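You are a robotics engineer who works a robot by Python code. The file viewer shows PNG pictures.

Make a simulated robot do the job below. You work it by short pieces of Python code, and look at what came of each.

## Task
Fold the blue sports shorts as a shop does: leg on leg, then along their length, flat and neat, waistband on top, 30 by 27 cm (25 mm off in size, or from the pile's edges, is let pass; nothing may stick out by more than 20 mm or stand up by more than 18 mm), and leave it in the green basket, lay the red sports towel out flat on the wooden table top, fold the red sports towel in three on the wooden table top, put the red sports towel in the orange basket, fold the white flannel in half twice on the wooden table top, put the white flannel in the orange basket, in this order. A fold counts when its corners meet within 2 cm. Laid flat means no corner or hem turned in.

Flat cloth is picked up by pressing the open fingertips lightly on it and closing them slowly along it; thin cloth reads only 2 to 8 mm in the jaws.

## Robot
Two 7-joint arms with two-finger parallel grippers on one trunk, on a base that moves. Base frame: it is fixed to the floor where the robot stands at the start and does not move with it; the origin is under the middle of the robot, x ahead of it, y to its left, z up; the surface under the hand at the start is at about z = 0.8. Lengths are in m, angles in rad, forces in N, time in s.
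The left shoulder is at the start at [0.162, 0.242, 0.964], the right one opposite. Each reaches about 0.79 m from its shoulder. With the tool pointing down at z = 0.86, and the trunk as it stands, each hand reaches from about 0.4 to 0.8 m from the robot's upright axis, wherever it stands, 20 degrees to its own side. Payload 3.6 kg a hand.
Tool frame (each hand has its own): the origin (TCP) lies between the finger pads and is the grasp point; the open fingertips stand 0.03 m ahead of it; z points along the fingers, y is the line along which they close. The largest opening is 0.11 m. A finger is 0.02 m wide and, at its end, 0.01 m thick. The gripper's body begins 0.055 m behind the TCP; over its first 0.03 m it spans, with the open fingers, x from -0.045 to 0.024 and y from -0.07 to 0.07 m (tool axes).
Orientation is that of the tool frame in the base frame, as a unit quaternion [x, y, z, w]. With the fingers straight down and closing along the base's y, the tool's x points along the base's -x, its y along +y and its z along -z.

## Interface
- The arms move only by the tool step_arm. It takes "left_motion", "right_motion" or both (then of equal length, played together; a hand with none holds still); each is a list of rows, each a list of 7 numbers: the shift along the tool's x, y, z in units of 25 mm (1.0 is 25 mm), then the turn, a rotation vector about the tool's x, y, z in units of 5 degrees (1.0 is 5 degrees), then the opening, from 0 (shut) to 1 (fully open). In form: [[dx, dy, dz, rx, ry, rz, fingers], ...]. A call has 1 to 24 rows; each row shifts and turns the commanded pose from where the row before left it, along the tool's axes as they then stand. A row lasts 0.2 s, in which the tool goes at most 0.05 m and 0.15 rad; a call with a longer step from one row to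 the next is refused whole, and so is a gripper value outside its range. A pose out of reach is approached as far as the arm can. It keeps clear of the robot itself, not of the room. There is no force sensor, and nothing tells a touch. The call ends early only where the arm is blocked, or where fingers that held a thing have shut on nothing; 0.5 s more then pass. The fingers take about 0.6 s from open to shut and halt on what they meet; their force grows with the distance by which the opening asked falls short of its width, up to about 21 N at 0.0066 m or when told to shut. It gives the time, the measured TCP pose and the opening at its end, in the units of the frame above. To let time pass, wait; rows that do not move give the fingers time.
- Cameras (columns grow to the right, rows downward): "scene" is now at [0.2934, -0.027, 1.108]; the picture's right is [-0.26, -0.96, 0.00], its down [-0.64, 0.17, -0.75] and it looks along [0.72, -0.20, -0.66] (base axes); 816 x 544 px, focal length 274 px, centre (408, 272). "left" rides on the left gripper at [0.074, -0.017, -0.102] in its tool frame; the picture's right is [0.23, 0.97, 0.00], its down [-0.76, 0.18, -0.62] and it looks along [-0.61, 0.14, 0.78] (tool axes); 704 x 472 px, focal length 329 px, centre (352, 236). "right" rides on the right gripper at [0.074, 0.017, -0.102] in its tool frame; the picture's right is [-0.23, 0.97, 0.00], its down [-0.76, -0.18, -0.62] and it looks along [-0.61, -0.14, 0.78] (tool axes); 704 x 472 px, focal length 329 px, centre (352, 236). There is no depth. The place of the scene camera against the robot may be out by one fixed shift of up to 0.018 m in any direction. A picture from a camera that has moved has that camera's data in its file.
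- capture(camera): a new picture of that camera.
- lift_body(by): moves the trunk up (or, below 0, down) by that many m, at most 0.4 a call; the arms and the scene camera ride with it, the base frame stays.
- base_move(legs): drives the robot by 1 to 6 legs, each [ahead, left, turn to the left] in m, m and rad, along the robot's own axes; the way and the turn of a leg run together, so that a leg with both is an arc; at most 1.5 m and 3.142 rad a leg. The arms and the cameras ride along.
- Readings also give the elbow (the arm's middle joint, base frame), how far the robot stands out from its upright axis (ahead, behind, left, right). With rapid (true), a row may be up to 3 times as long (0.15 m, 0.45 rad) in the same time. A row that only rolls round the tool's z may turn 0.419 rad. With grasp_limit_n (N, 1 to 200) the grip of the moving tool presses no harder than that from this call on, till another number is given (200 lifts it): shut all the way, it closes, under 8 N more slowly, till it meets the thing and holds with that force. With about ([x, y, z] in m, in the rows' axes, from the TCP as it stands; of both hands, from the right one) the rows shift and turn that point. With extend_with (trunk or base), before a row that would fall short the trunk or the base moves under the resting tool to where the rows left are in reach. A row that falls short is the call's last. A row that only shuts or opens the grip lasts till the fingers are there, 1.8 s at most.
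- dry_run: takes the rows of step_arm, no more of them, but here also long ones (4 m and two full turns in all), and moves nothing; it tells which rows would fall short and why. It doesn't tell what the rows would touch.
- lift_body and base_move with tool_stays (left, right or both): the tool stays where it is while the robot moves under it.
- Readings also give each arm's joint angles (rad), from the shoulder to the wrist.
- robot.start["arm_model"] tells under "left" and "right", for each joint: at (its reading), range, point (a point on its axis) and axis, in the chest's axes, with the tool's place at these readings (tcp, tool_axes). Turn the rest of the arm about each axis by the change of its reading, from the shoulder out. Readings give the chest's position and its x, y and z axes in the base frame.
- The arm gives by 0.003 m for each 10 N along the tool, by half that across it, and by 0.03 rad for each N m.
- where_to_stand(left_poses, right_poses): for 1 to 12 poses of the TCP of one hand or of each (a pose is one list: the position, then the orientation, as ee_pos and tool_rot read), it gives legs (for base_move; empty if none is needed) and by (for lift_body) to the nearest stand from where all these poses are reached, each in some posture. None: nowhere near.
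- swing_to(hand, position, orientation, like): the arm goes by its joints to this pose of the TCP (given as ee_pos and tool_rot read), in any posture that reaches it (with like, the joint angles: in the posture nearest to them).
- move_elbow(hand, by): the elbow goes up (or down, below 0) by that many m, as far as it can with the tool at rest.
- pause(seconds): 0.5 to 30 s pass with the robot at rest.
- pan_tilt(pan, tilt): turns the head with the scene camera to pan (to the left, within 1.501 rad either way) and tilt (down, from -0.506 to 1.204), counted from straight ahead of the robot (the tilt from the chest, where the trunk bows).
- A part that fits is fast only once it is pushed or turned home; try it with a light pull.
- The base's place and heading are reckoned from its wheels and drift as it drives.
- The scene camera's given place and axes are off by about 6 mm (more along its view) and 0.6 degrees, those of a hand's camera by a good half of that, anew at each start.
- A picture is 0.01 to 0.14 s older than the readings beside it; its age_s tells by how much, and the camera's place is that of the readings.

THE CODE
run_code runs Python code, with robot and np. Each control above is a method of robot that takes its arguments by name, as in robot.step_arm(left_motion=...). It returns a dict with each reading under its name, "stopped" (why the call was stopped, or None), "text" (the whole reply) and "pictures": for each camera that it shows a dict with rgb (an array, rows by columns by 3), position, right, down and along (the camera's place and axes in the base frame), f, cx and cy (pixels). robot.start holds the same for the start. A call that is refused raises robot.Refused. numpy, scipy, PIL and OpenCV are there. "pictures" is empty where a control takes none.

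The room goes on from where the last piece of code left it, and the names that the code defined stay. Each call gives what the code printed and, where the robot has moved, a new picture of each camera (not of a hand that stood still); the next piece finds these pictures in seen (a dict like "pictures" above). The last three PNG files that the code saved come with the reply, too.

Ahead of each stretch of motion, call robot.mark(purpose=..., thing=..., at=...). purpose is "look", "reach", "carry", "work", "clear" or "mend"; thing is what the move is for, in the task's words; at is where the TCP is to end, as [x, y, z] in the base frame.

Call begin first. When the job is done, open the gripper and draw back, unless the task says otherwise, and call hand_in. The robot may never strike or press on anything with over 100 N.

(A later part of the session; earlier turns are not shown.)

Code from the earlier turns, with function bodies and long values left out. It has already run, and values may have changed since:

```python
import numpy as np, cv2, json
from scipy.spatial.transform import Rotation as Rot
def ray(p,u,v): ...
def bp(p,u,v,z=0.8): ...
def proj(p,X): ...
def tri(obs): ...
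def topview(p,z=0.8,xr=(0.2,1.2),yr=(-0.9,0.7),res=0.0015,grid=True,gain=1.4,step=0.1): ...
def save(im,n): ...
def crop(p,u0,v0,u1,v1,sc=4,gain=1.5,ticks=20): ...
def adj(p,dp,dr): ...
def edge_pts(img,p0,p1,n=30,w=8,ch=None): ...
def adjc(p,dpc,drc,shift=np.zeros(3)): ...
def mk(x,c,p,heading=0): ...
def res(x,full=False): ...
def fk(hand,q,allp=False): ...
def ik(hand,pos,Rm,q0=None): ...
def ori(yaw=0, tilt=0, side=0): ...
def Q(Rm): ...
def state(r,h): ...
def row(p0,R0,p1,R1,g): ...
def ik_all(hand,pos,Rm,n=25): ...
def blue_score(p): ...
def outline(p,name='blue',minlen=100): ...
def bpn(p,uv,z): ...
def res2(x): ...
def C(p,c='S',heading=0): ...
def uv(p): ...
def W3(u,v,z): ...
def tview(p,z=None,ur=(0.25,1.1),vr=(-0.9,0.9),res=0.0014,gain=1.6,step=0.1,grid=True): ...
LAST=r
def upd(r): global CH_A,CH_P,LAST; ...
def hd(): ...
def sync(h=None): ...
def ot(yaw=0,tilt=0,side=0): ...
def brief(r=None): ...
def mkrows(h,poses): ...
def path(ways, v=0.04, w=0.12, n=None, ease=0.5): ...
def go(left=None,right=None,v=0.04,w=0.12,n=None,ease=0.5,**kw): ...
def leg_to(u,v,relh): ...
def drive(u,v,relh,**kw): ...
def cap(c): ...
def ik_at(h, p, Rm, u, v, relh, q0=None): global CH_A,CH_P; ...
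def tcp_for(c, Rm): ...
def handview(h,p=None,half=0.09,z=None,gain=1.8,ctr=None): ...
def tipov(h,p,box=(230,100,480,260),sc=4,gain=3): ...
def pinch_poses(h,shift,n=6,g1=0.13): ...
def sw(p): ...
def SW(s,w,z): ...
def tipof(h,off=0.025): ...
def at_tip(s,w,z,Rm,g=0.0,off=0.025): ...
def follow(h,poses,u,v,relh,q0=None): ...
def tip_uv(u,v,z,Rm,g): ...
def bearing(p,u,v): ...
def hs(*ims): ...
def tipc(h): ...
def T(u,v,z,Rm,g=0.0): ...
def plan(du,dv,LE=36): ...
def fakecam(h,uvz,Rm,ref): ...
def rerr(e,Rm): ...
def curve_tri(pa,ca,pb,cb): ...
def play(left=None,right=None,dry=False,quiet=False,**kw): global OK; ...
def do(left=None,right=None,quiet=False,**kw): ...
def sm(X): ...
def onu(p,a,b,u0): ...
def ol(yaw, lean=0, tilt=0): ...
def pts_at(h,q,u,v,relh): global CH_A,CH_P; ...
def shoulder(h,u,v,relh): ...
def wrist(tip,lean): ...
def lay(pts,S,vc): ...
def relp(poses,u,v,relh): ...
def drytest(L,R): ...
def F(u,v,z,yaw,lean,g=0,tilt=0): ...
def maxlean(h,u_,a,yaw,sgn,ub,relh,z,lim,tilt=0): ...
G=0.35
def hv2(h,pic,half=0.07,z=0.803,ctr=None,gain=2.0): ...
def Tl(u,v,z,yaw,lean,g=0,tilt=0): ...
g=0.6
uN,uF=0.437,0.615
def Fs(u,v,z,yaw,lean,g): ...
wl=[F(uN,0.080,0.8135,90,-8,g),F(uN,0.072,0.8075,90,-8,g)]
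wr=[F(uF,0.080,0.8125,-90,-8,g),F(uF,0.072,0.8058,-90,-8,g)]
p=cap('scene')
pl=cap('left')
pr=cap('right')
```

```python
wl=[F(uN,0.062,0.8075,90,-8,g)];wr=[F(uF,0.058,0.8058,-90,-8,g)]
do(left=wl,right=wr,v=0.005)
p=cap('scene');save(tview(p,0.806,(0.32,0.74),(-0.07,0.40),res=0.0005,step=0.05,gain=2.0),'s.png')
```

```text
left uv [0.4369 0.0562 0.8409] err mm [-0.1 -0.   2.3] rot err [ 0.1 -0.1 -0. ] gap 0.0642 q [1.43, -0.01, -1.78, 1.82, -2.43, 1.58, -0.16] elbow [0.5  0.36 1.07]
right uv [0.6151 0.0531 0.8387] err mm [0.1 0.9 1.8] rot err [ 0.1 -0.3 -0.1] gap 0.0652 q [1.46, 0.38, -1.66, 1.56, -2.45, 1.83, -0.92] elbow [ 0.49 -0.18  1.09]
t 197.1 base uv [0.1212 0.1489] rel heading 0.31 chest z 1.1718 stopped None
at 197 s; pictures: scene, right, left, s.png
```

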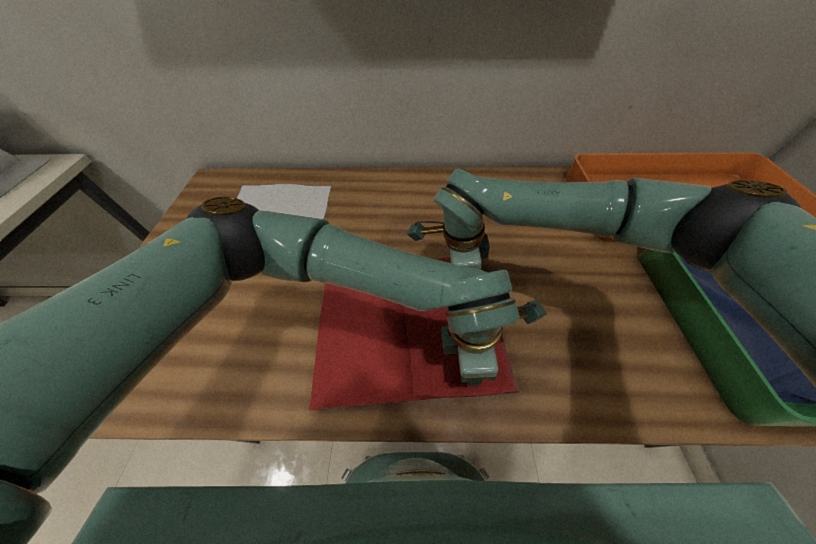

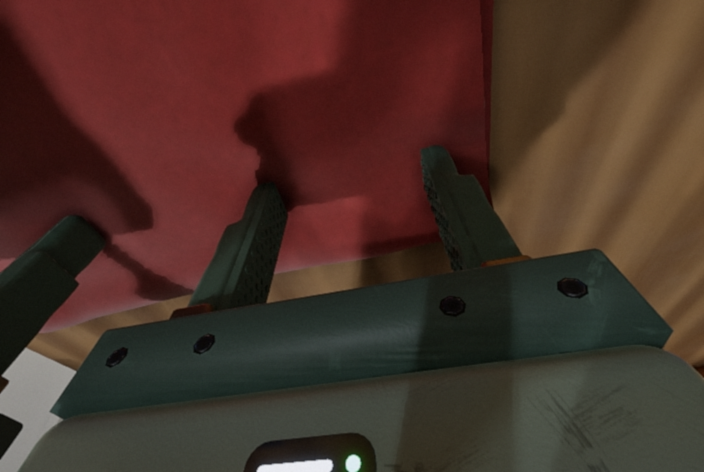

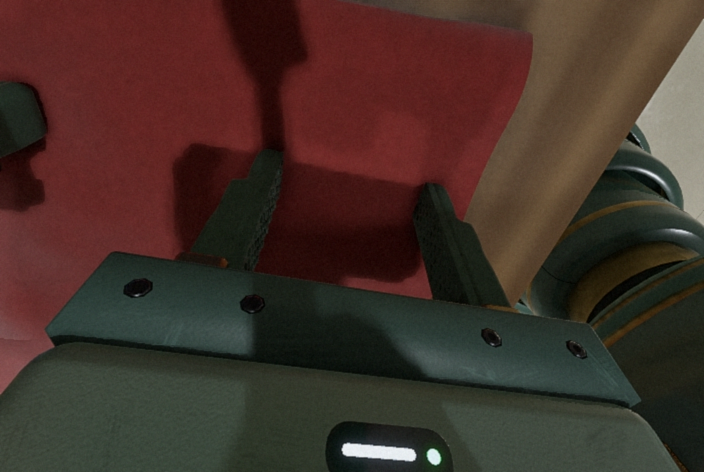

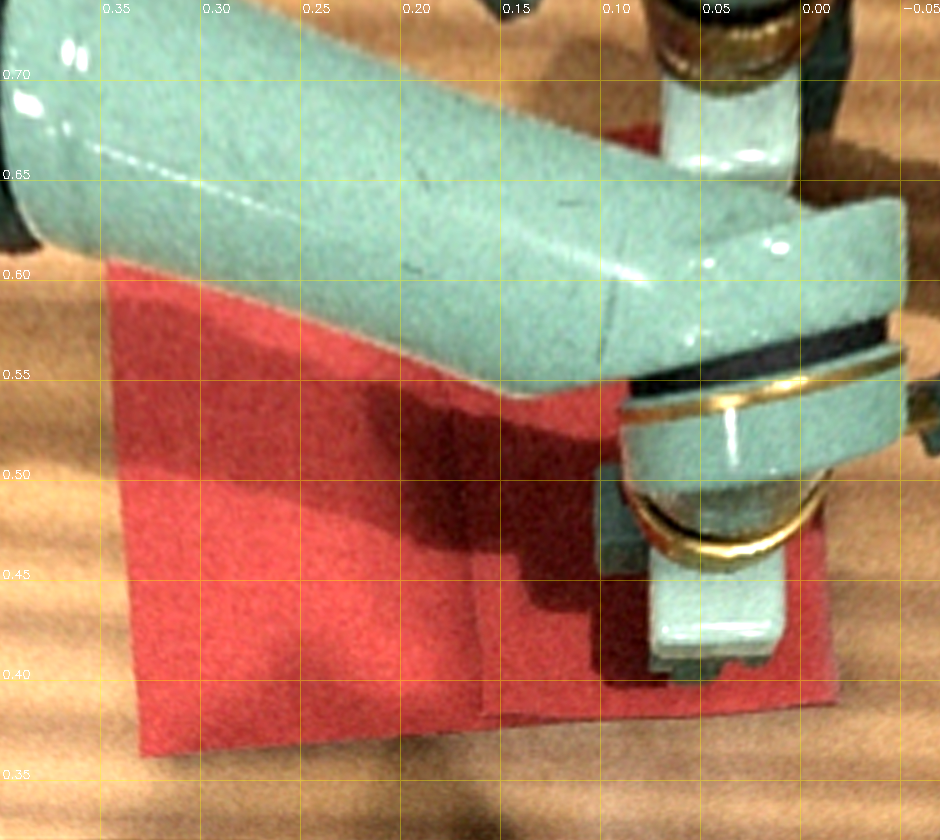

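```python
pr=cap('right');save(tview(pr,0.807,(0.4,0.72),(-0.06,0.16),res=0.0004,step=0.02,gain=2.5),'r.png')
PSI=4.0
def olp(yaw,lean=0,tilt=0): return Rot.from_euler('z',PSI,degrees=True).as_matrix()@ol(yaw,lean,tilt)
def F(u,v,z,yaw,lean,g=0,tilt=0): return tip_uv(u,v,z,olp(yaw,lean,tilt),g)
def Tl(u,v,z,yaw,lean,g=0,tilt=0): return T(u,v,z,olp(yaw,lean,tilt),g)
B1=(0.105,0.345,4.0)
gN=np.array([0.395,0.325]);gF=np.array([0.623,0.342])
preL=F(gN[0],gN[1]+0.015,0.875,90,-38,G);preR=F(gF[0],gF[1]+0.012,0.875,-90,-32,G)
pL,pR=relp([preL,preR],*B1)
cl=tipc('left');cr=tipc('right')
wl=[T(cl[0],cl[1],0.84,ol(90,-8),g),pL];wr=[T(cr[0],cr[1],0.84,ol(-90,-8),g),pR]
print(uv(pL[0]),uv(pR[0]))
L=relp([preL,F(gN[0],gN[1],0.802,90,-45,G),F(gN[0]+.016,gN[1],0.802,90,-45,0)],*B1);R=relp([preR,F(gF[0],gF[1],0.802,-90,-38,G),F(gF[0]-.016,gF[1],0.802,-90,-38,0)],*B1)
print(drytest(wl[:1]+L,wr[:1]+R))
```

```text
[0.41026492 0.13583199 0.90479694] [0.63871049 0.13196053 0.90574064]
every row is in reach
at 197 s; pictures: scene, r.png
```

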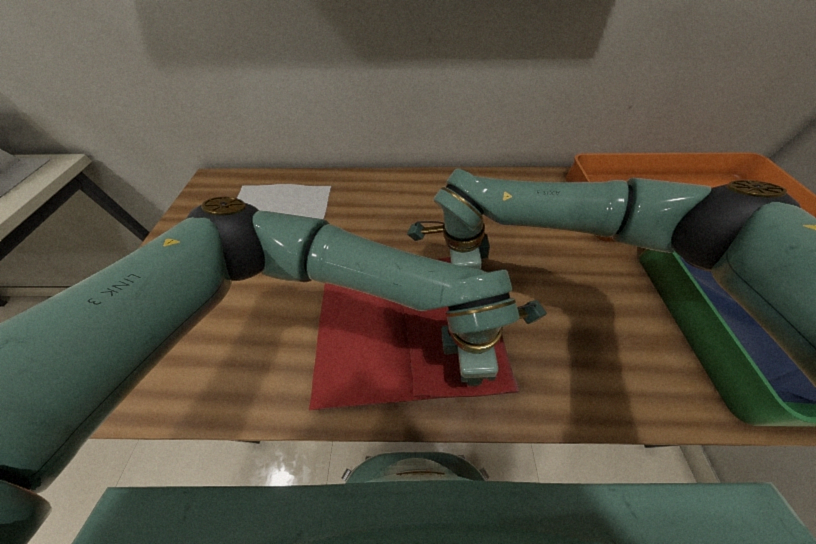

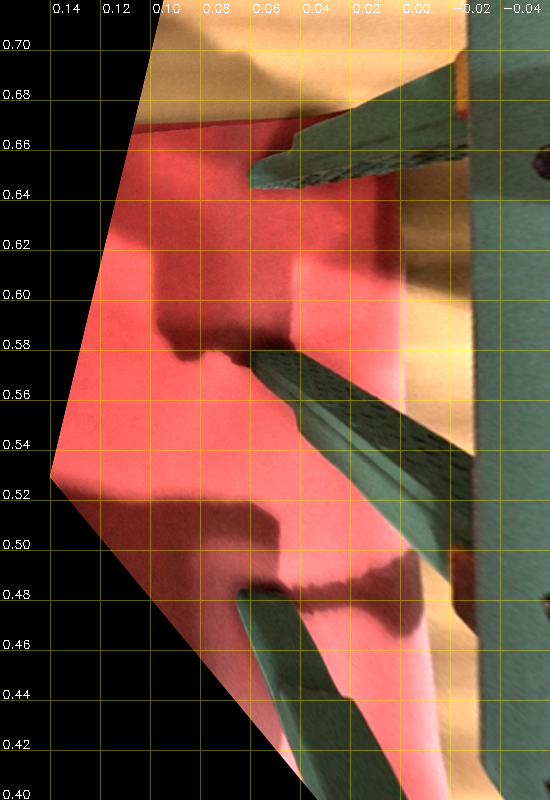

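```python
robot.mark(purpose='reach',thing='red sports towel',at=F(gF[0],gF[1],0.802,-90,-38,G)[0].tolist())
if do(left=wl,right=wr,v=0.03,quiet=True):
    drive(B1[0],B1[1]+0.007,B1[2])
pl=cap('left');pr=cap('right');p=cap('scene')
save(hs(hv2('left',pl,ctr=gN),hv2('right',pr,ctr=gF)),'h.png')
save(tview(p,0.806,(0.32,0.74),(-0.07,0.40),res=0.0005,step=0.05,gain=2.0),'s.png')
```

```text
left uv [0.3941 0.3534 0.9043] err mm [0. 0. 0.] rot err [0. 0. 0.] gap 0.039 q [1.25, 0.57, -1.59, 2.39, -2.55, 1.22, -0.07] elbow [0.4  0.76 1.04]
right uv [0.6228 0.3647 0.9062] err mm [0. 0. 0.] rot err [0. 0. 0.] gap 0.0382 q [1.71, -0.16, -1.93, 1.03, -2.4, 2.22, -1.18] elbow [0.5  0.21 1.15]
t 201.1 base uv [0.1071 0.3496] rel heading 4.09 chest z 1.171 stopped None
at 201 s; pictures: scene, right, left, h.png, s.png
```

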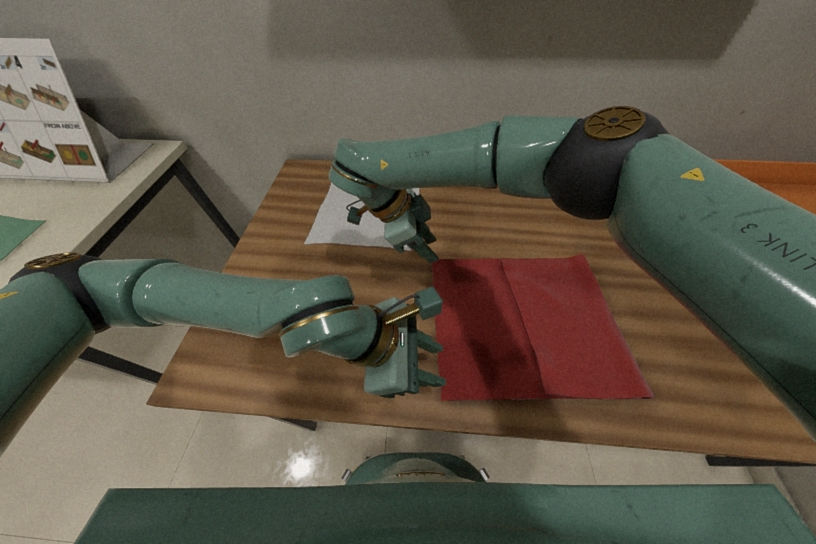

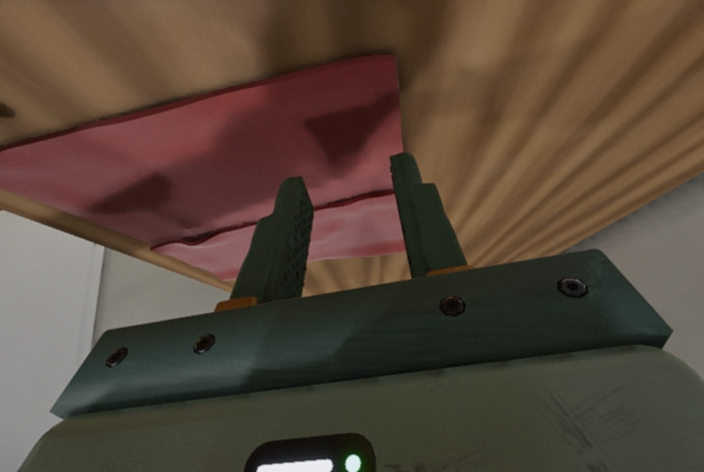

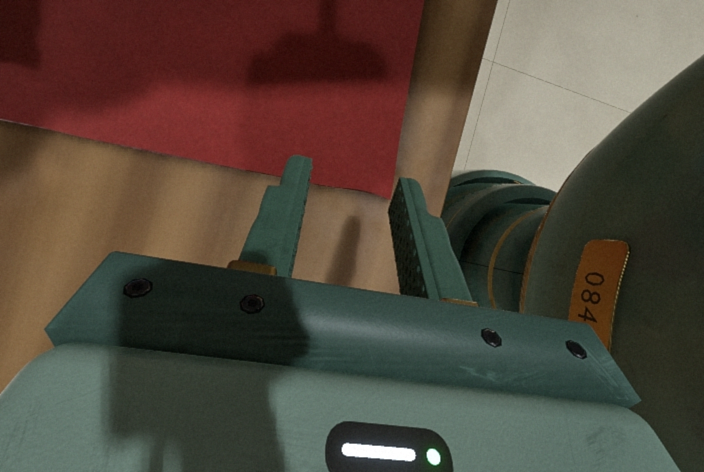

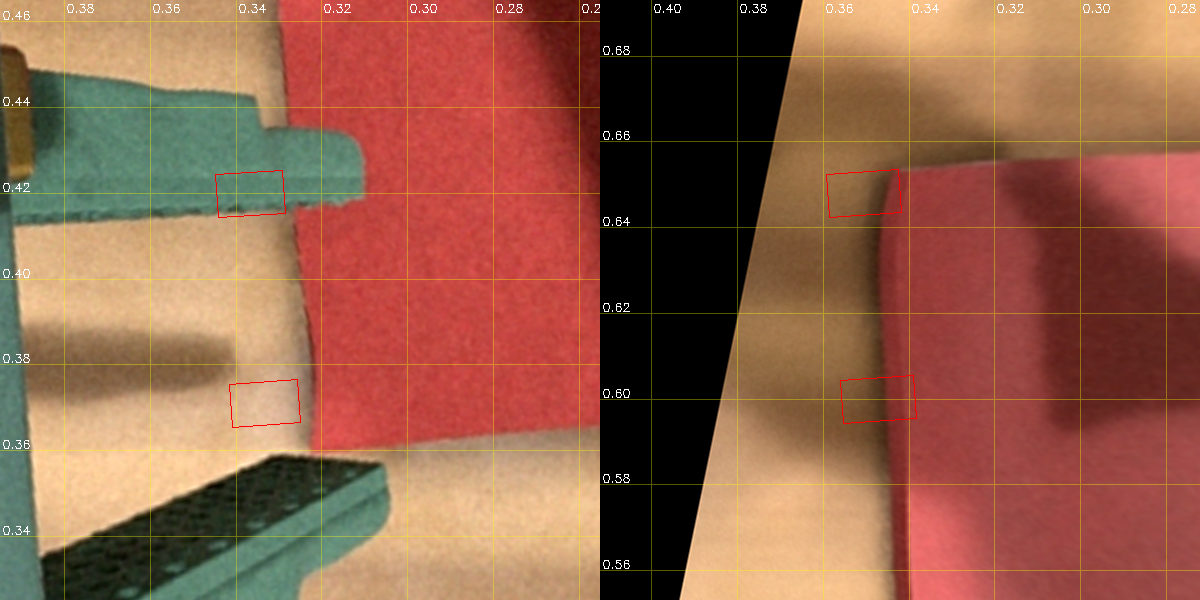

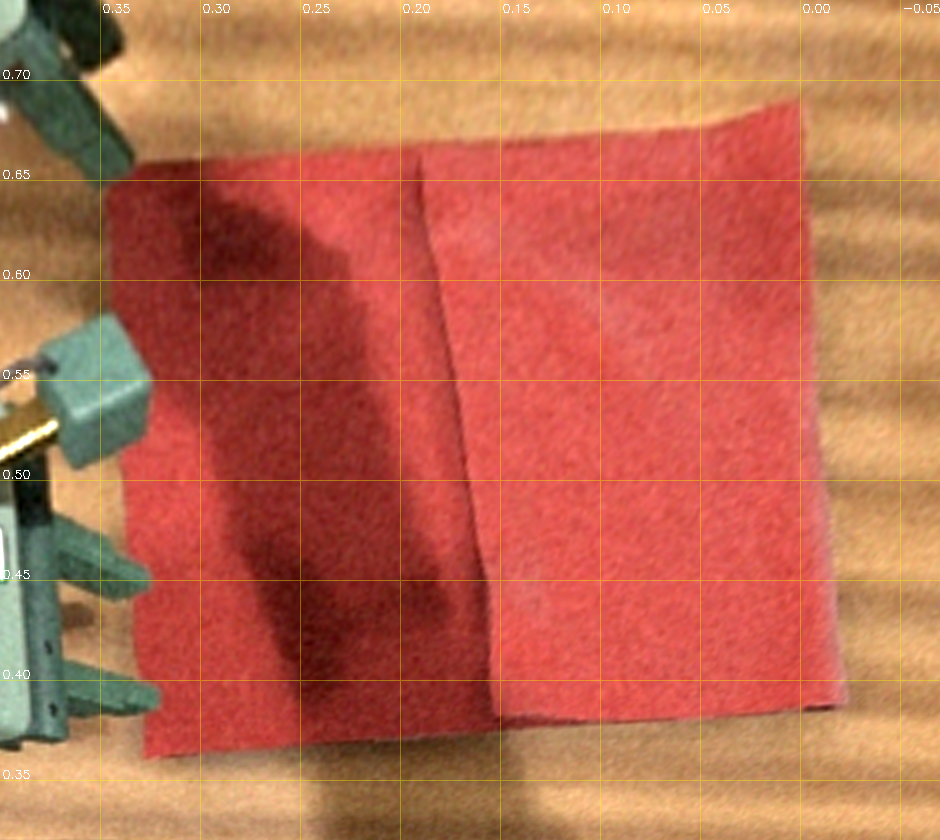

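```python
robot.mark(purpose='mend',thing='red sports towel',at=F(0.643,0.03,0.806,-90,8,0.25)[0].tolist())
wr=[Tl(0.635,0.20,0.88,-90,-12,0.3),F(0.643,0.056,0.835,-90,5,0.25),F(0.643,0.052,0.806,-90,5,0.25)]
wl=[Tl(0.46,0.33,0.88,90,-36,G),F(0.620,0.262,0.835,90,-30,G),F(0.625,0.26,0.8015,90,-30,G)]
do(left=wl,right=wr,v=0.03)
p=cap('scene');save(tview(p,0.806,(0.32,0.74),(-0.07,0.40),res=0.0005,step=0.05,gain=2.0),'s.png')
```

```text
left uv [0.6244 0.2651 0.8386] err mm [-0.2 -1.3  6.1] rot err [-0.4 -0.  -0.1] gap 0.0374 q [1.35, 0.04, -1.54, 1.16, -1.98, 1.13, -0.83] elbow [0.46 0.6  1.05]
right uv [0.642  0.0591 0.8383] err mm [-0.5 -0.3  1.5] rot err [-0.3 -0.1  0.1] gap 0.0264 q [1.42, 0.96, -1.56, 1.56, -2.12, 1.51, -1.41] elbow [ 0.41 -0.11  1.11]
t 205.1 base uv [0.1071 0.3492] rel heading 4.04 chest z 1.171 stopped None
at 205 s; pictures: scene, right, left, s.png
```

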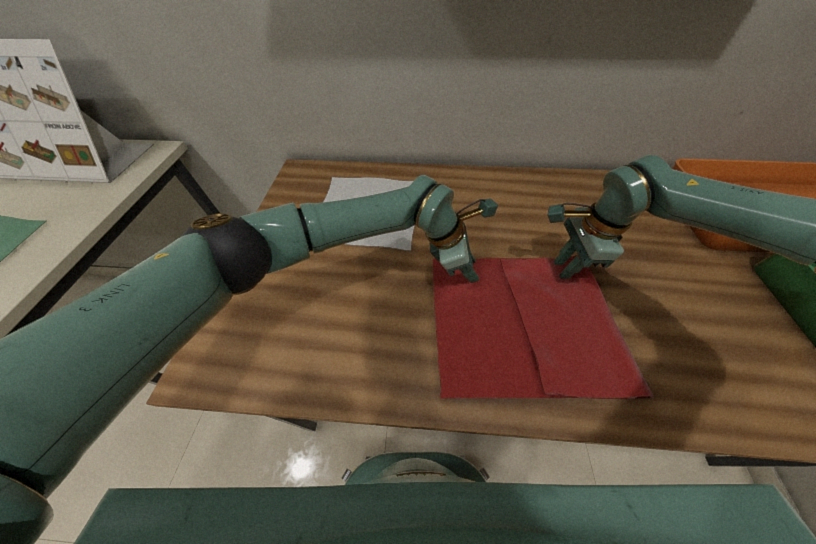

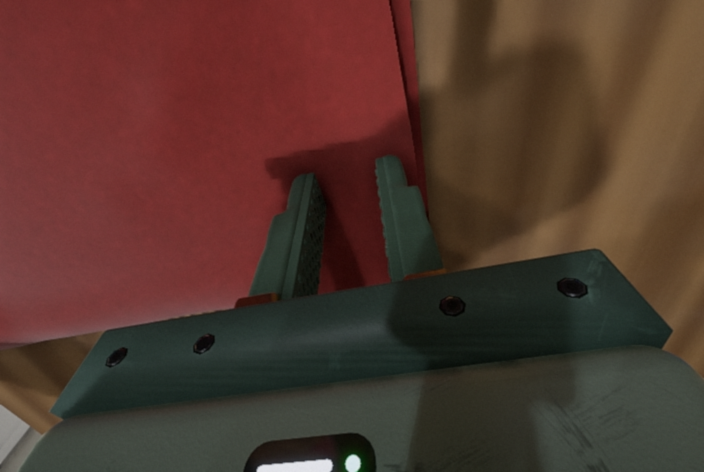

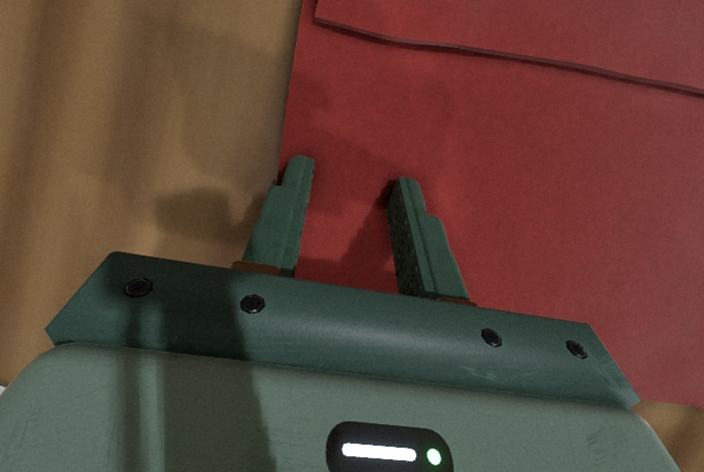

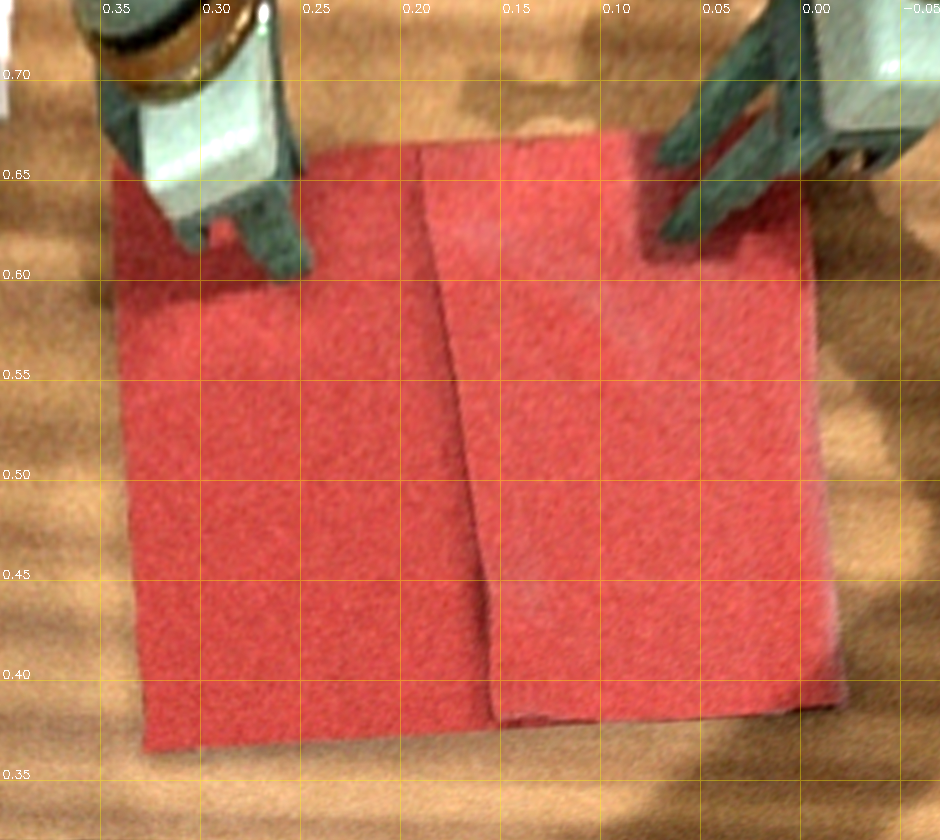

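```python
do(right=[F(0.6455,0.028,0.806,-90,5,0.25)],v=0.006)
p=cap('scene');save(tview(p,0.806,(0.32,0.74),(-0.07,0.40),res=0.0005,step=0.05,gain=2.0),'s.png')
```

```text
left uv [0.6243 0.2649 0.8387] err mm [-0.2 -1.4  6.2] rot err [-0.4 -0.  -0.1] gap 0.0374 q [1.35, 0.03, -1.54, 1.16, -1.98, 1.13, -0.83] elbow [0.46 0.6  1.05]
right uv [0.6442 0.0367 0.8387] err mm [-0.8  1.4  1.9] rot err [ 0.1 -0.1  0.1] gap 0.0264 q [1.42, 0.99, -1.56, 1.52, -2.09, 1.5, -1.48] elbow [ 0.4  -0.12  1.11]
t 206.4 base uv [0.1071 0.3492] rel heading 4.04 chest z 1.171 stopped None
at 206 s; pictures: scene, right, s.png
```

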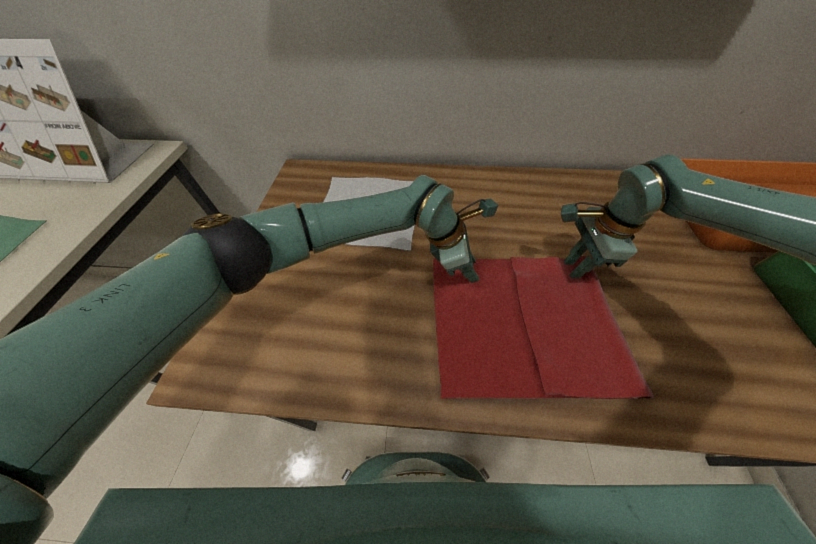

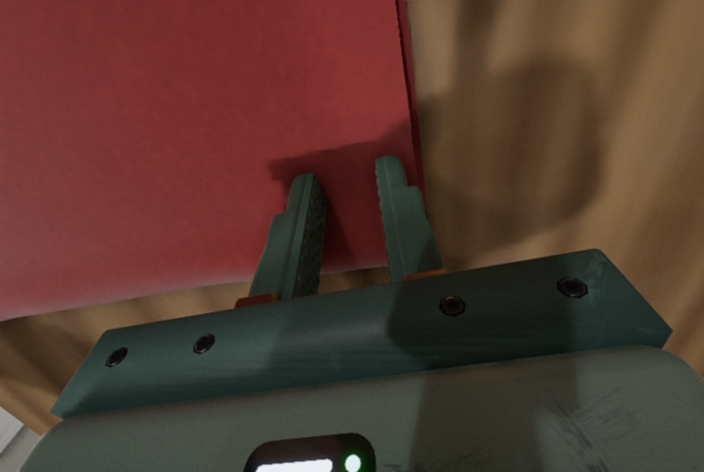

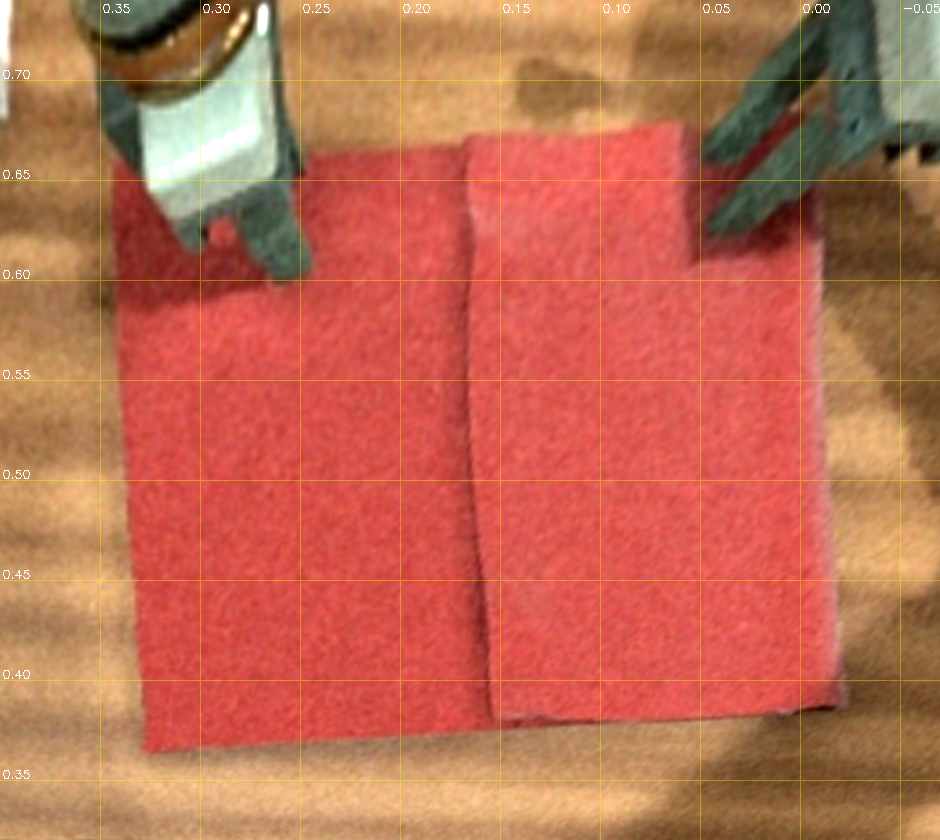

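```python
gN=np.array([0.392,0.3165]);gF=np.array([0.621,0.335])
robot.mark(purpose='reach',thing='red sports towel',at=F(gF[0],gF[1],0.802,-90,-38,G)[0].tolist())
wl=[F(0.623,0.26,0.835,90,-30,G),Tl(0.47,0.31,0.865,90,-38,G),F(gN[0]+0.004,gN[1],0.845,90,-44,G),F(gN[0],gN[1],0.822,90,-45,G)]
wr=[F(0.6455,0.028,0.84,-90,5,0.25),Tl(0.635,0.14,0.87,-90,-10,0.3),F(gF[0]+0.002,gF[1]-0.02,0.85,-90,-34,G),F(gF[0],gF[1],0.822,-90,-38,G)]
do(left=wl,right=wr,v=0.035)
pl=cap('left');pr=cap('right')
def hv3(h,pic,c,z=0.803):
    im=hv2(h,pic,0.06,z,ctr=c);res=0.12/600
    return im
save(hs(hv3('left',pl,gN),hv3('right',pr,gF)),'h.png')
```

```text
left uv [0.3904 0.3299 0.8506] err mm [-0.7 -0.7  0.3] rot err [-0.  -0.1 -0. ] gap 0.0368 q [1.05, 0.56, -1.62, 2.26, -2.66, 0.98, -0.1] elbow [0.37 0.75 0.99]
right uv [0.6203 0.3453 0.8524] err mm [ 0.  -0.2  0.6] rot err [ 0.2  0.1 -0.1] gap 0.0382 q [1.6, -0.21, -2.02, 0.93, -2.46, 2.2, -1.18] elbow [0.49 0.22 1.12]
t 209.8 base uv [0.1071 0.3492] rel heading 4.04 chest z 1.1706 stopped None
at 210 s; pictures: scene, right, left, h.png
```

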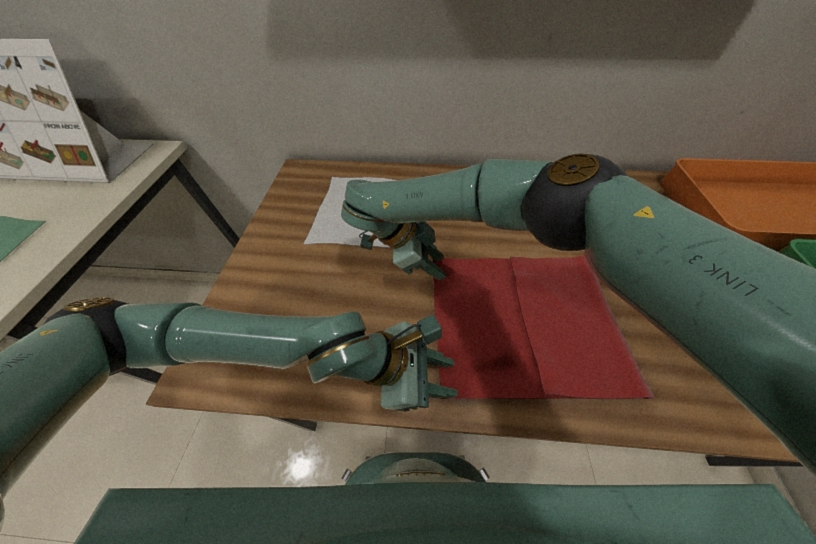

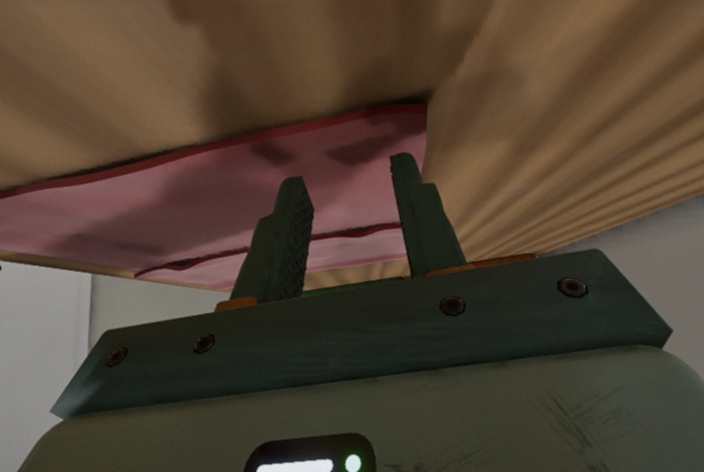

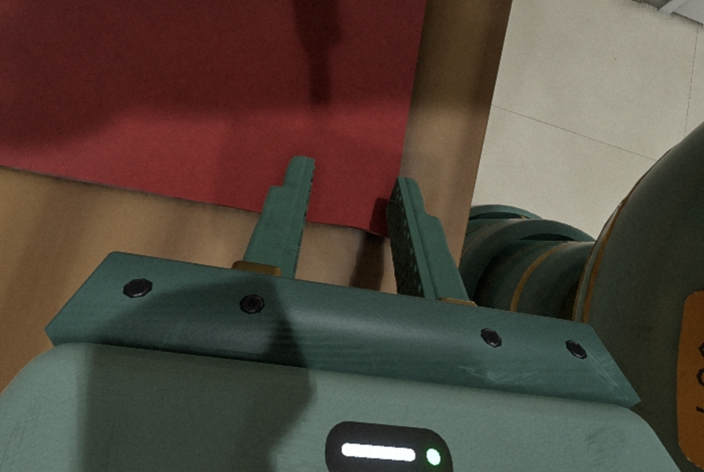

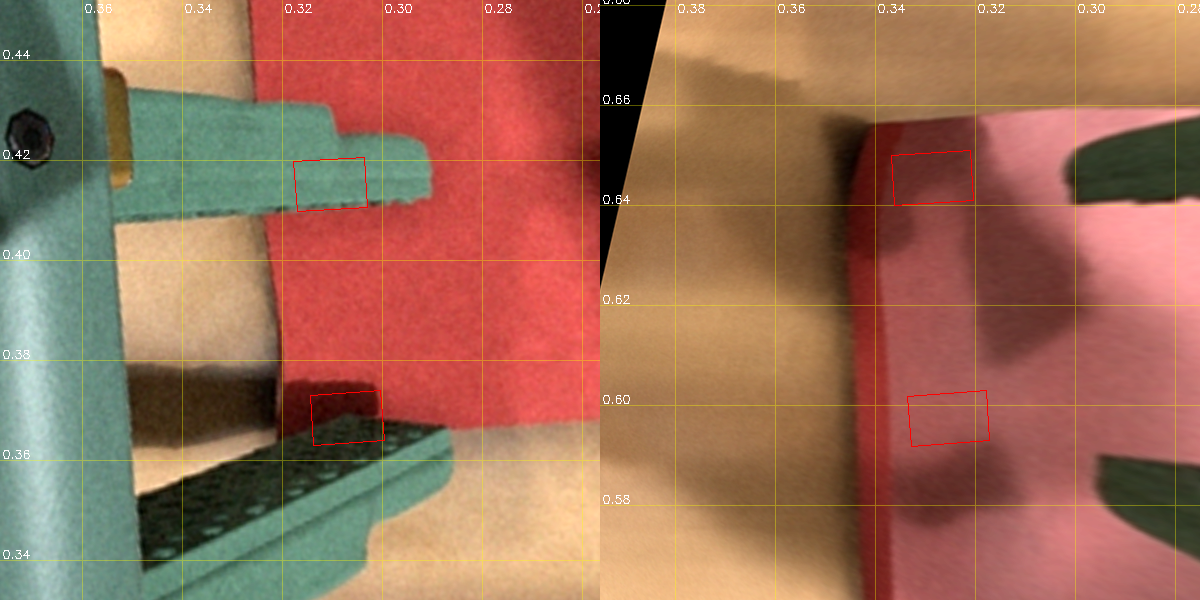

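```python
gN=np.array([0.3975,0.3165]);gF=np.array([0.623,0.3325])
do(left=[F(gN[0],gN[1],0.8025,90,-45,G)],right=[F(gF[0],gF[1],0.802,-90,-38,G)],v=0.01)
```

```text
left uv [0.3953 0.3293 0.8349] err mm [-1.2 -1.4  4.1] rot err [-0.5 -0.1 -0.4] gap 0.0368 q [1.02, 0.56, -1.63, 2.2, -2.64, 0.92, -0.13] elbow [0.37 0.75 0.98]
right uv [0.6216 0.343  0.8347] err mm [-0.6 -0.   2.9] rot err [ 0.3 -0.1 -0.2] gap 0.0384 q [1.56, -0.22, -2.03, 0.88, -2.46, 2.16, -1.17] elbow [0.49 0.23 1.1 ]
t 210.8 base uv [0.1071 0.3493] rel heading 4.04 chest z 1.1711 stopped None
at 211 s; pictures: scene, right, left
```

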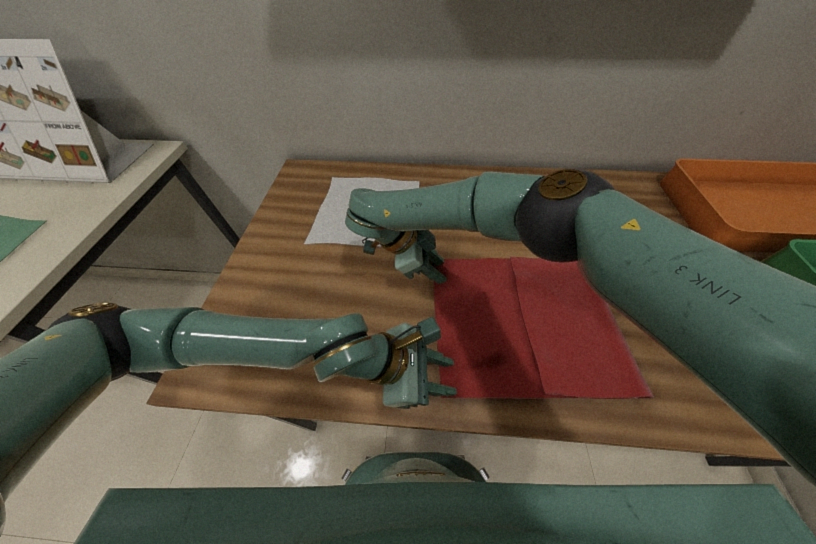

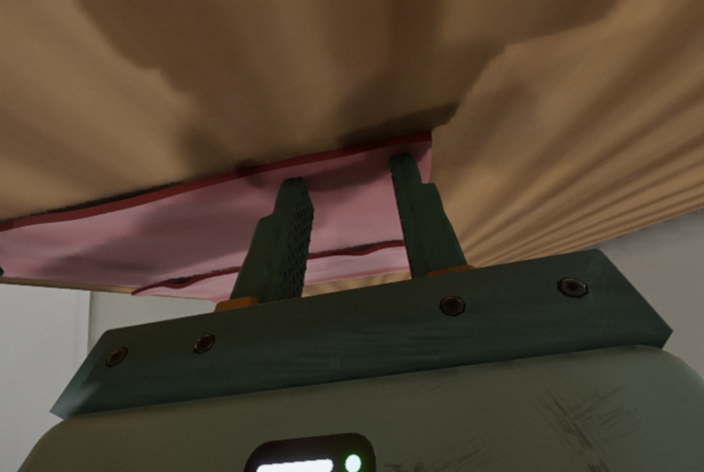

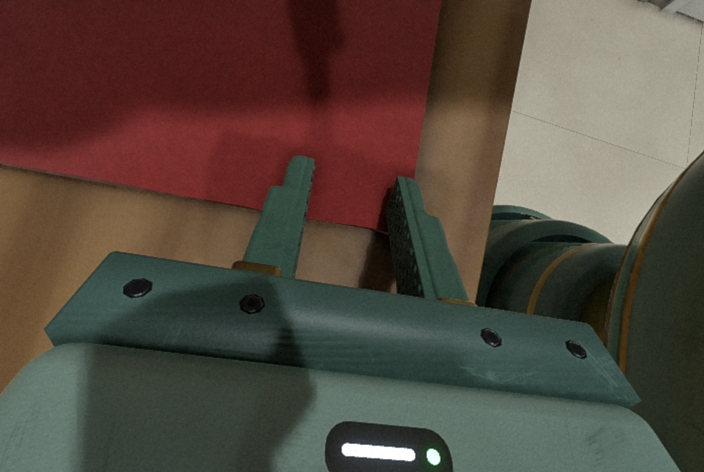

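```python
ea=np.array([np.cos(np.radians(PSI)),np.sin(np.radians(PSI))]);eb=np.array([-ea[1],ea[0]])
pl_=[(P+np.array([0,0,0.001]),Rm,g) for P,Rm,g in pinch_poses('left',W3(*(0.016*ea),0),n=6)]
pr_=pinch_poses('right',W3(*(-0.016*ea),0),n=6)
play(left=pl_,right=pr_,dry=True)
if OK: play(left=pl_,right=pr_)
pl=cap('left');pr=cap('right')
save(hs(crop(pl,230,60,480,260,2,2),crop(pr,230,60,480,260,2,2)),'h.png')
print(tipc('left'),tipc('right'))
```

```text
left uv [0.4117 0.3308 0.8358] err mm [-0.8 -0.9  4. ] rot err [-0.6  0.2 -0.1] gap 0.0042 q [1.05, 0.56, -1.61, 2.16, -2.57, 0.9, -0.17] elbow [0.37 0.75 0.99]
right uv [0.6066 0.3417 0.8345] err mm [ 0.3 -0.2  2.7] rot err [-0.4 -0.2 -0.1] gap 0.004 q [1.57, -0.19, -2.04, 0.98, -2.47, 2.18, -1.11] elbow [0.49 0.22 1.11]
t 212.9 base uv [0.1071 0.3492] rel heading 4.04 chest z 1.1708 stopped None
[0.41395428 0.31056226 0.81057107] [0.60758866 0.32352298 0.80815661]
at 213 s; pictures: scene, right, left, h.png
```

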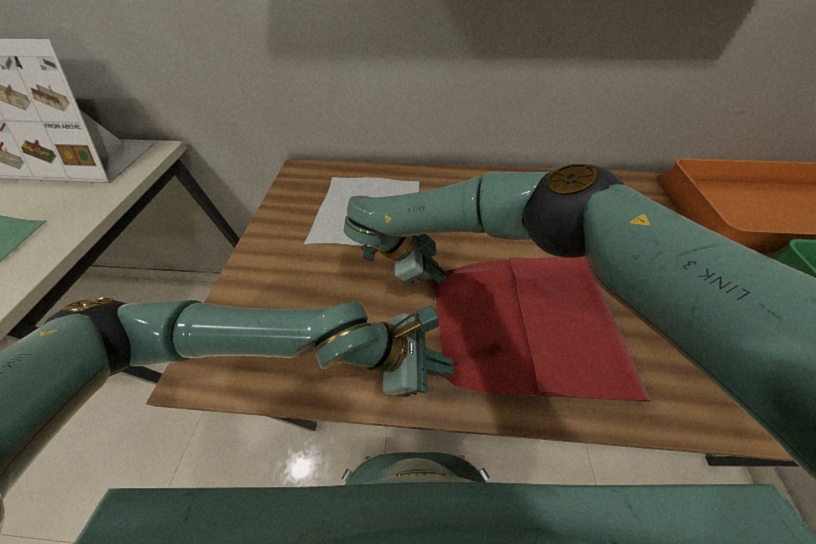

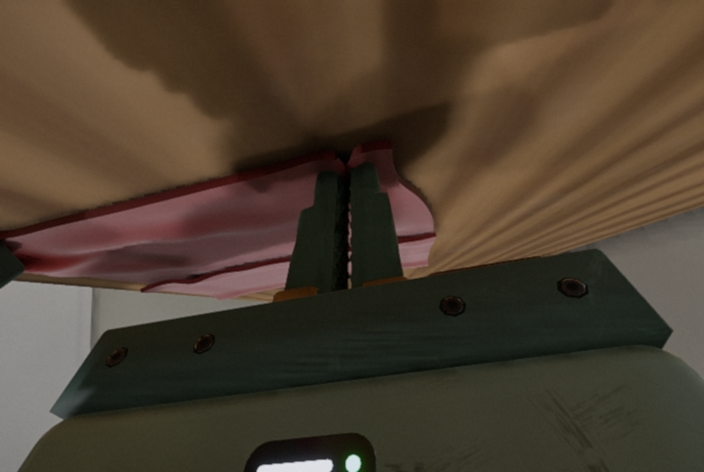

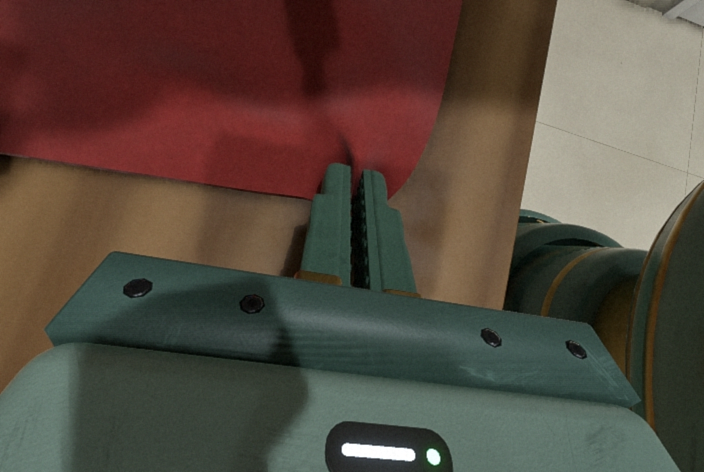

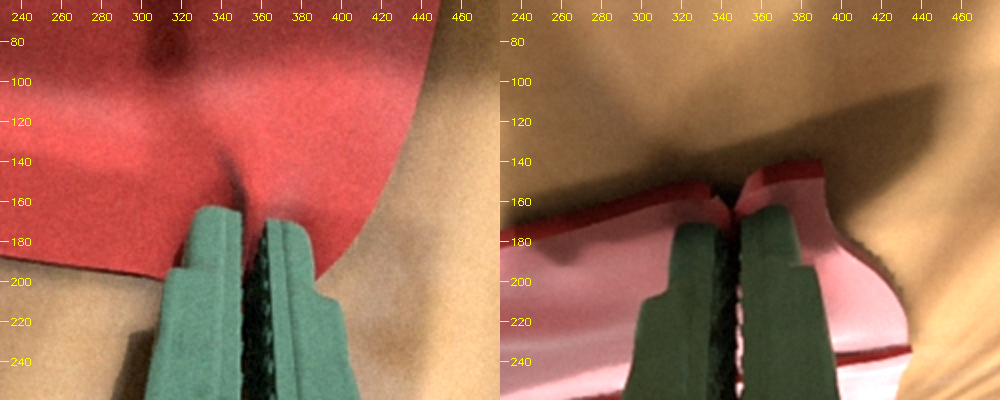

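```python
p=cap('scene');save(tview(p,0.806,(0.32,0.74),(-0.07,0.40),res=0.0005,step=0.05,gain=2.0),'s0.png')
cN=tipc('left')[:2];cF=tipc('right')[:2]
def AT(c,b,z,yaw,lean,a=0,g=0,tilt=0):
    q=c+eb*b+ea*a;return Tl(q[0],q[1],z,yaw,lean,g,tilt)
wl=[AT(cN,-0.006,0.84,90,-32),AT(cN,-0.034,0.905,90,2)];wr=[AT(cF,-0.006,0.84,-90,-24),AT(cF,-0.036,0.905,-90,15)]
robot.mark(purpose='work',thing='red sports towel',at=W3(0.63,0.0,0.85).tolist())
if do(left=wl,right=wr,v=0.025):
    b=uv(LAST['robot x, y, heading'][:2])[:2]-eb*0.235
    drive(b[0]+0.002,b[1],4.0)
p=cap('scene');save(crop(p,230,180,600,440,2,1.6),'s.png');print(tipc('left'),tipc('right'))
```

```text
left uv [0.4149 0.274  0.935 ] err mm [-1.5 -1.6  0. ] rot err [-0.2 -0.  -0.1] gap 0.004 q [1.67, -0.12, -1.66, 1.83, -2.23, 1.86, -0.2] elbow [0.48 0.55 1.15]
right uv [0.6107 0.2788 0.9339] err mm [ 0.1 -1.1 -0.1] rot err [-0.1 -0.1  0.1] gap 0.0036 q [1.47, 0.61, -1.37, 1.75, -2.18, 1.7, -0.99] elbow [ 0.48 -0.02  1.1 ]
t 215.8 base uv [0.1071 0.3492] rel heading 4.04 chest z 1.1707 stopped None
left uv [0.4314 0.0428 0.9347] err mm [0. 0. 0.] rot err [0. 0. 0.] gap 0.004 q [1.67, -0.13, -1.66, 1.83, -2.23, 1.86, -0.2] elbow [0.49 0.32 1.15]
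right uv [0.6275 0.0478 0.9337] err mm [0. 0. 0.] rot err [0. 0. 0.] gap 0.0036 q [1.46, 0.61, -1.37, 1.74, -2.18, 1.7, -1.0] elbow [ 0.49 -0.26  1.1 ]
t 217.9 base uv [0.1256 0.1143] rel heading 4.21 chest z 1.1708 stopped None
[0.43127574 0.04387037 0.90471901] [0.62697345 0.05551996 0.90472262]
at 218 s; pictures: scene, right, left, s0.png, s.png
```

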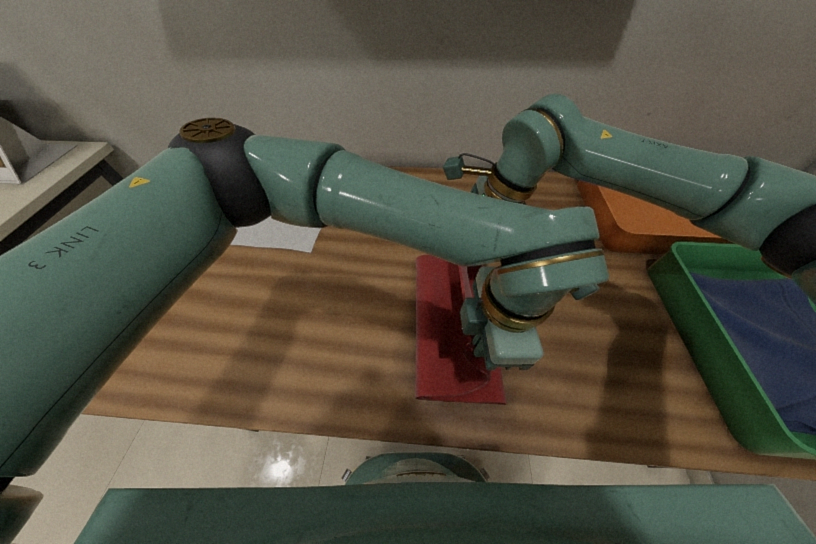

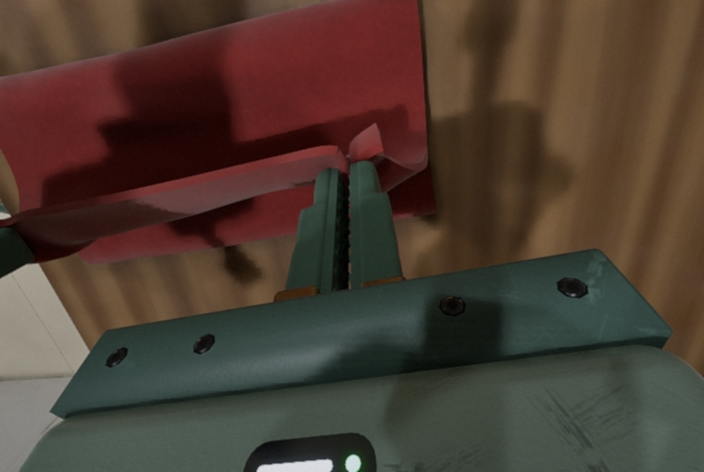

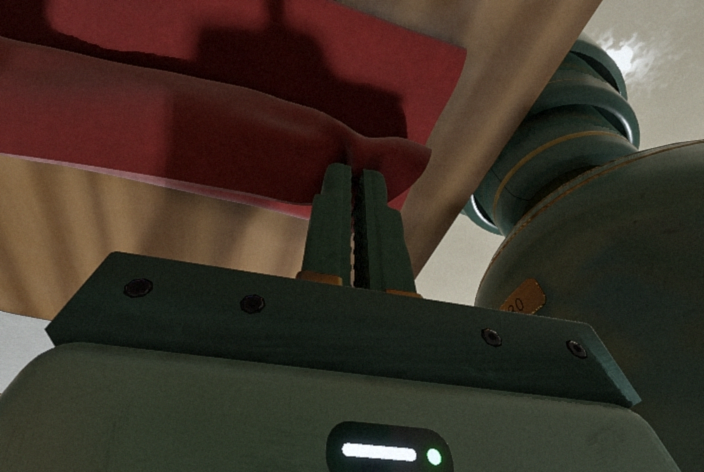

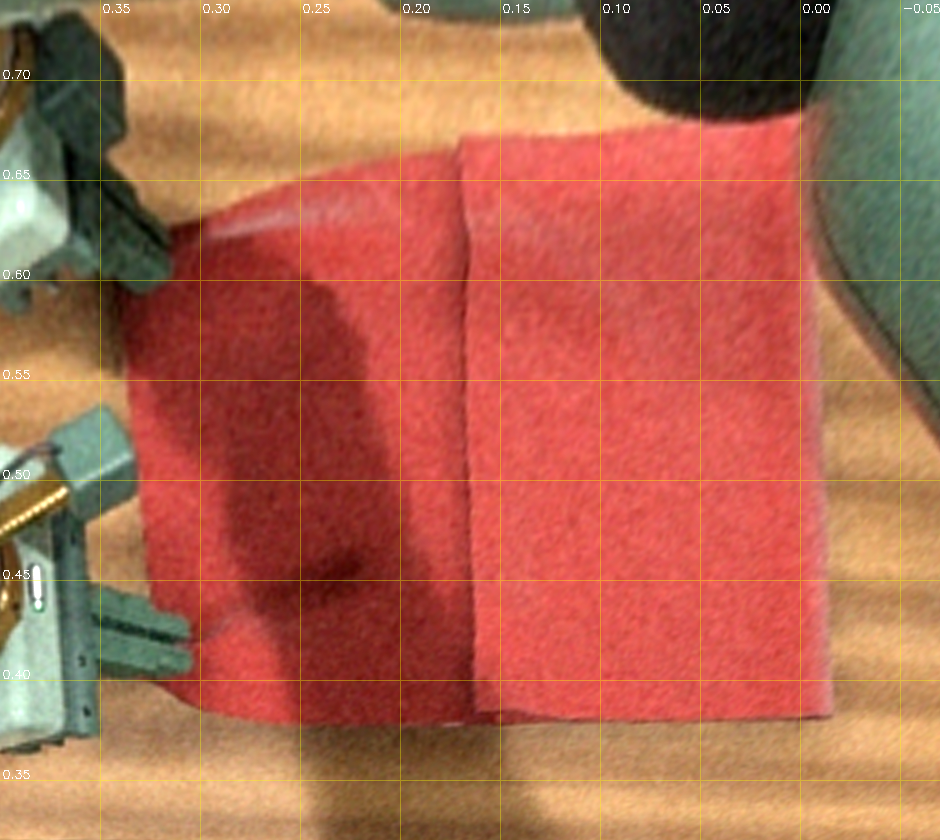

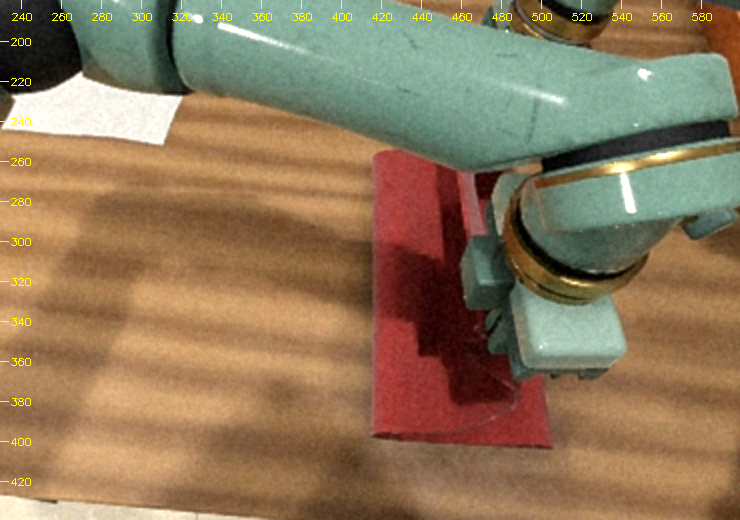

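```python
pl=cap('left');pr=cap('right')
for n_,(pic,a,b,z) in dict(c2N=(p,416,398,0.808),c2F=(p,416.5,257,0.81),c1N=(p,506,403,0.804),c1N_L=(pl,467,49,0.806),c1F_R=(pr,436,213,0.806),c1M_R=(pr,90,262,0.806),c2_R=(pr,335,0,0.81),c2N_R=(pr,0,77,0.81)).items(): print(n_,uv(bp(pic,a,b,z)).round(3))
save(crop(p,400,340,530,420,7,2.0),'s.png')
```

```text
c2N [0.379 0.136 0.808]
c2F [0.676 0.15  0.81 ]
c1N [ 0.382 -0.012  0.804]
c1N_L [ 0.377 -0.014  0.806]
c1F_R [0.676 0.002 0.806]
c1M_R [ 0.375 -0.008  0.806]
c2_R [0.622 0.146 0.81 ]
c2N_R [0.384 0.14  0.81 ]
at 218 s; pictures: s.png
```

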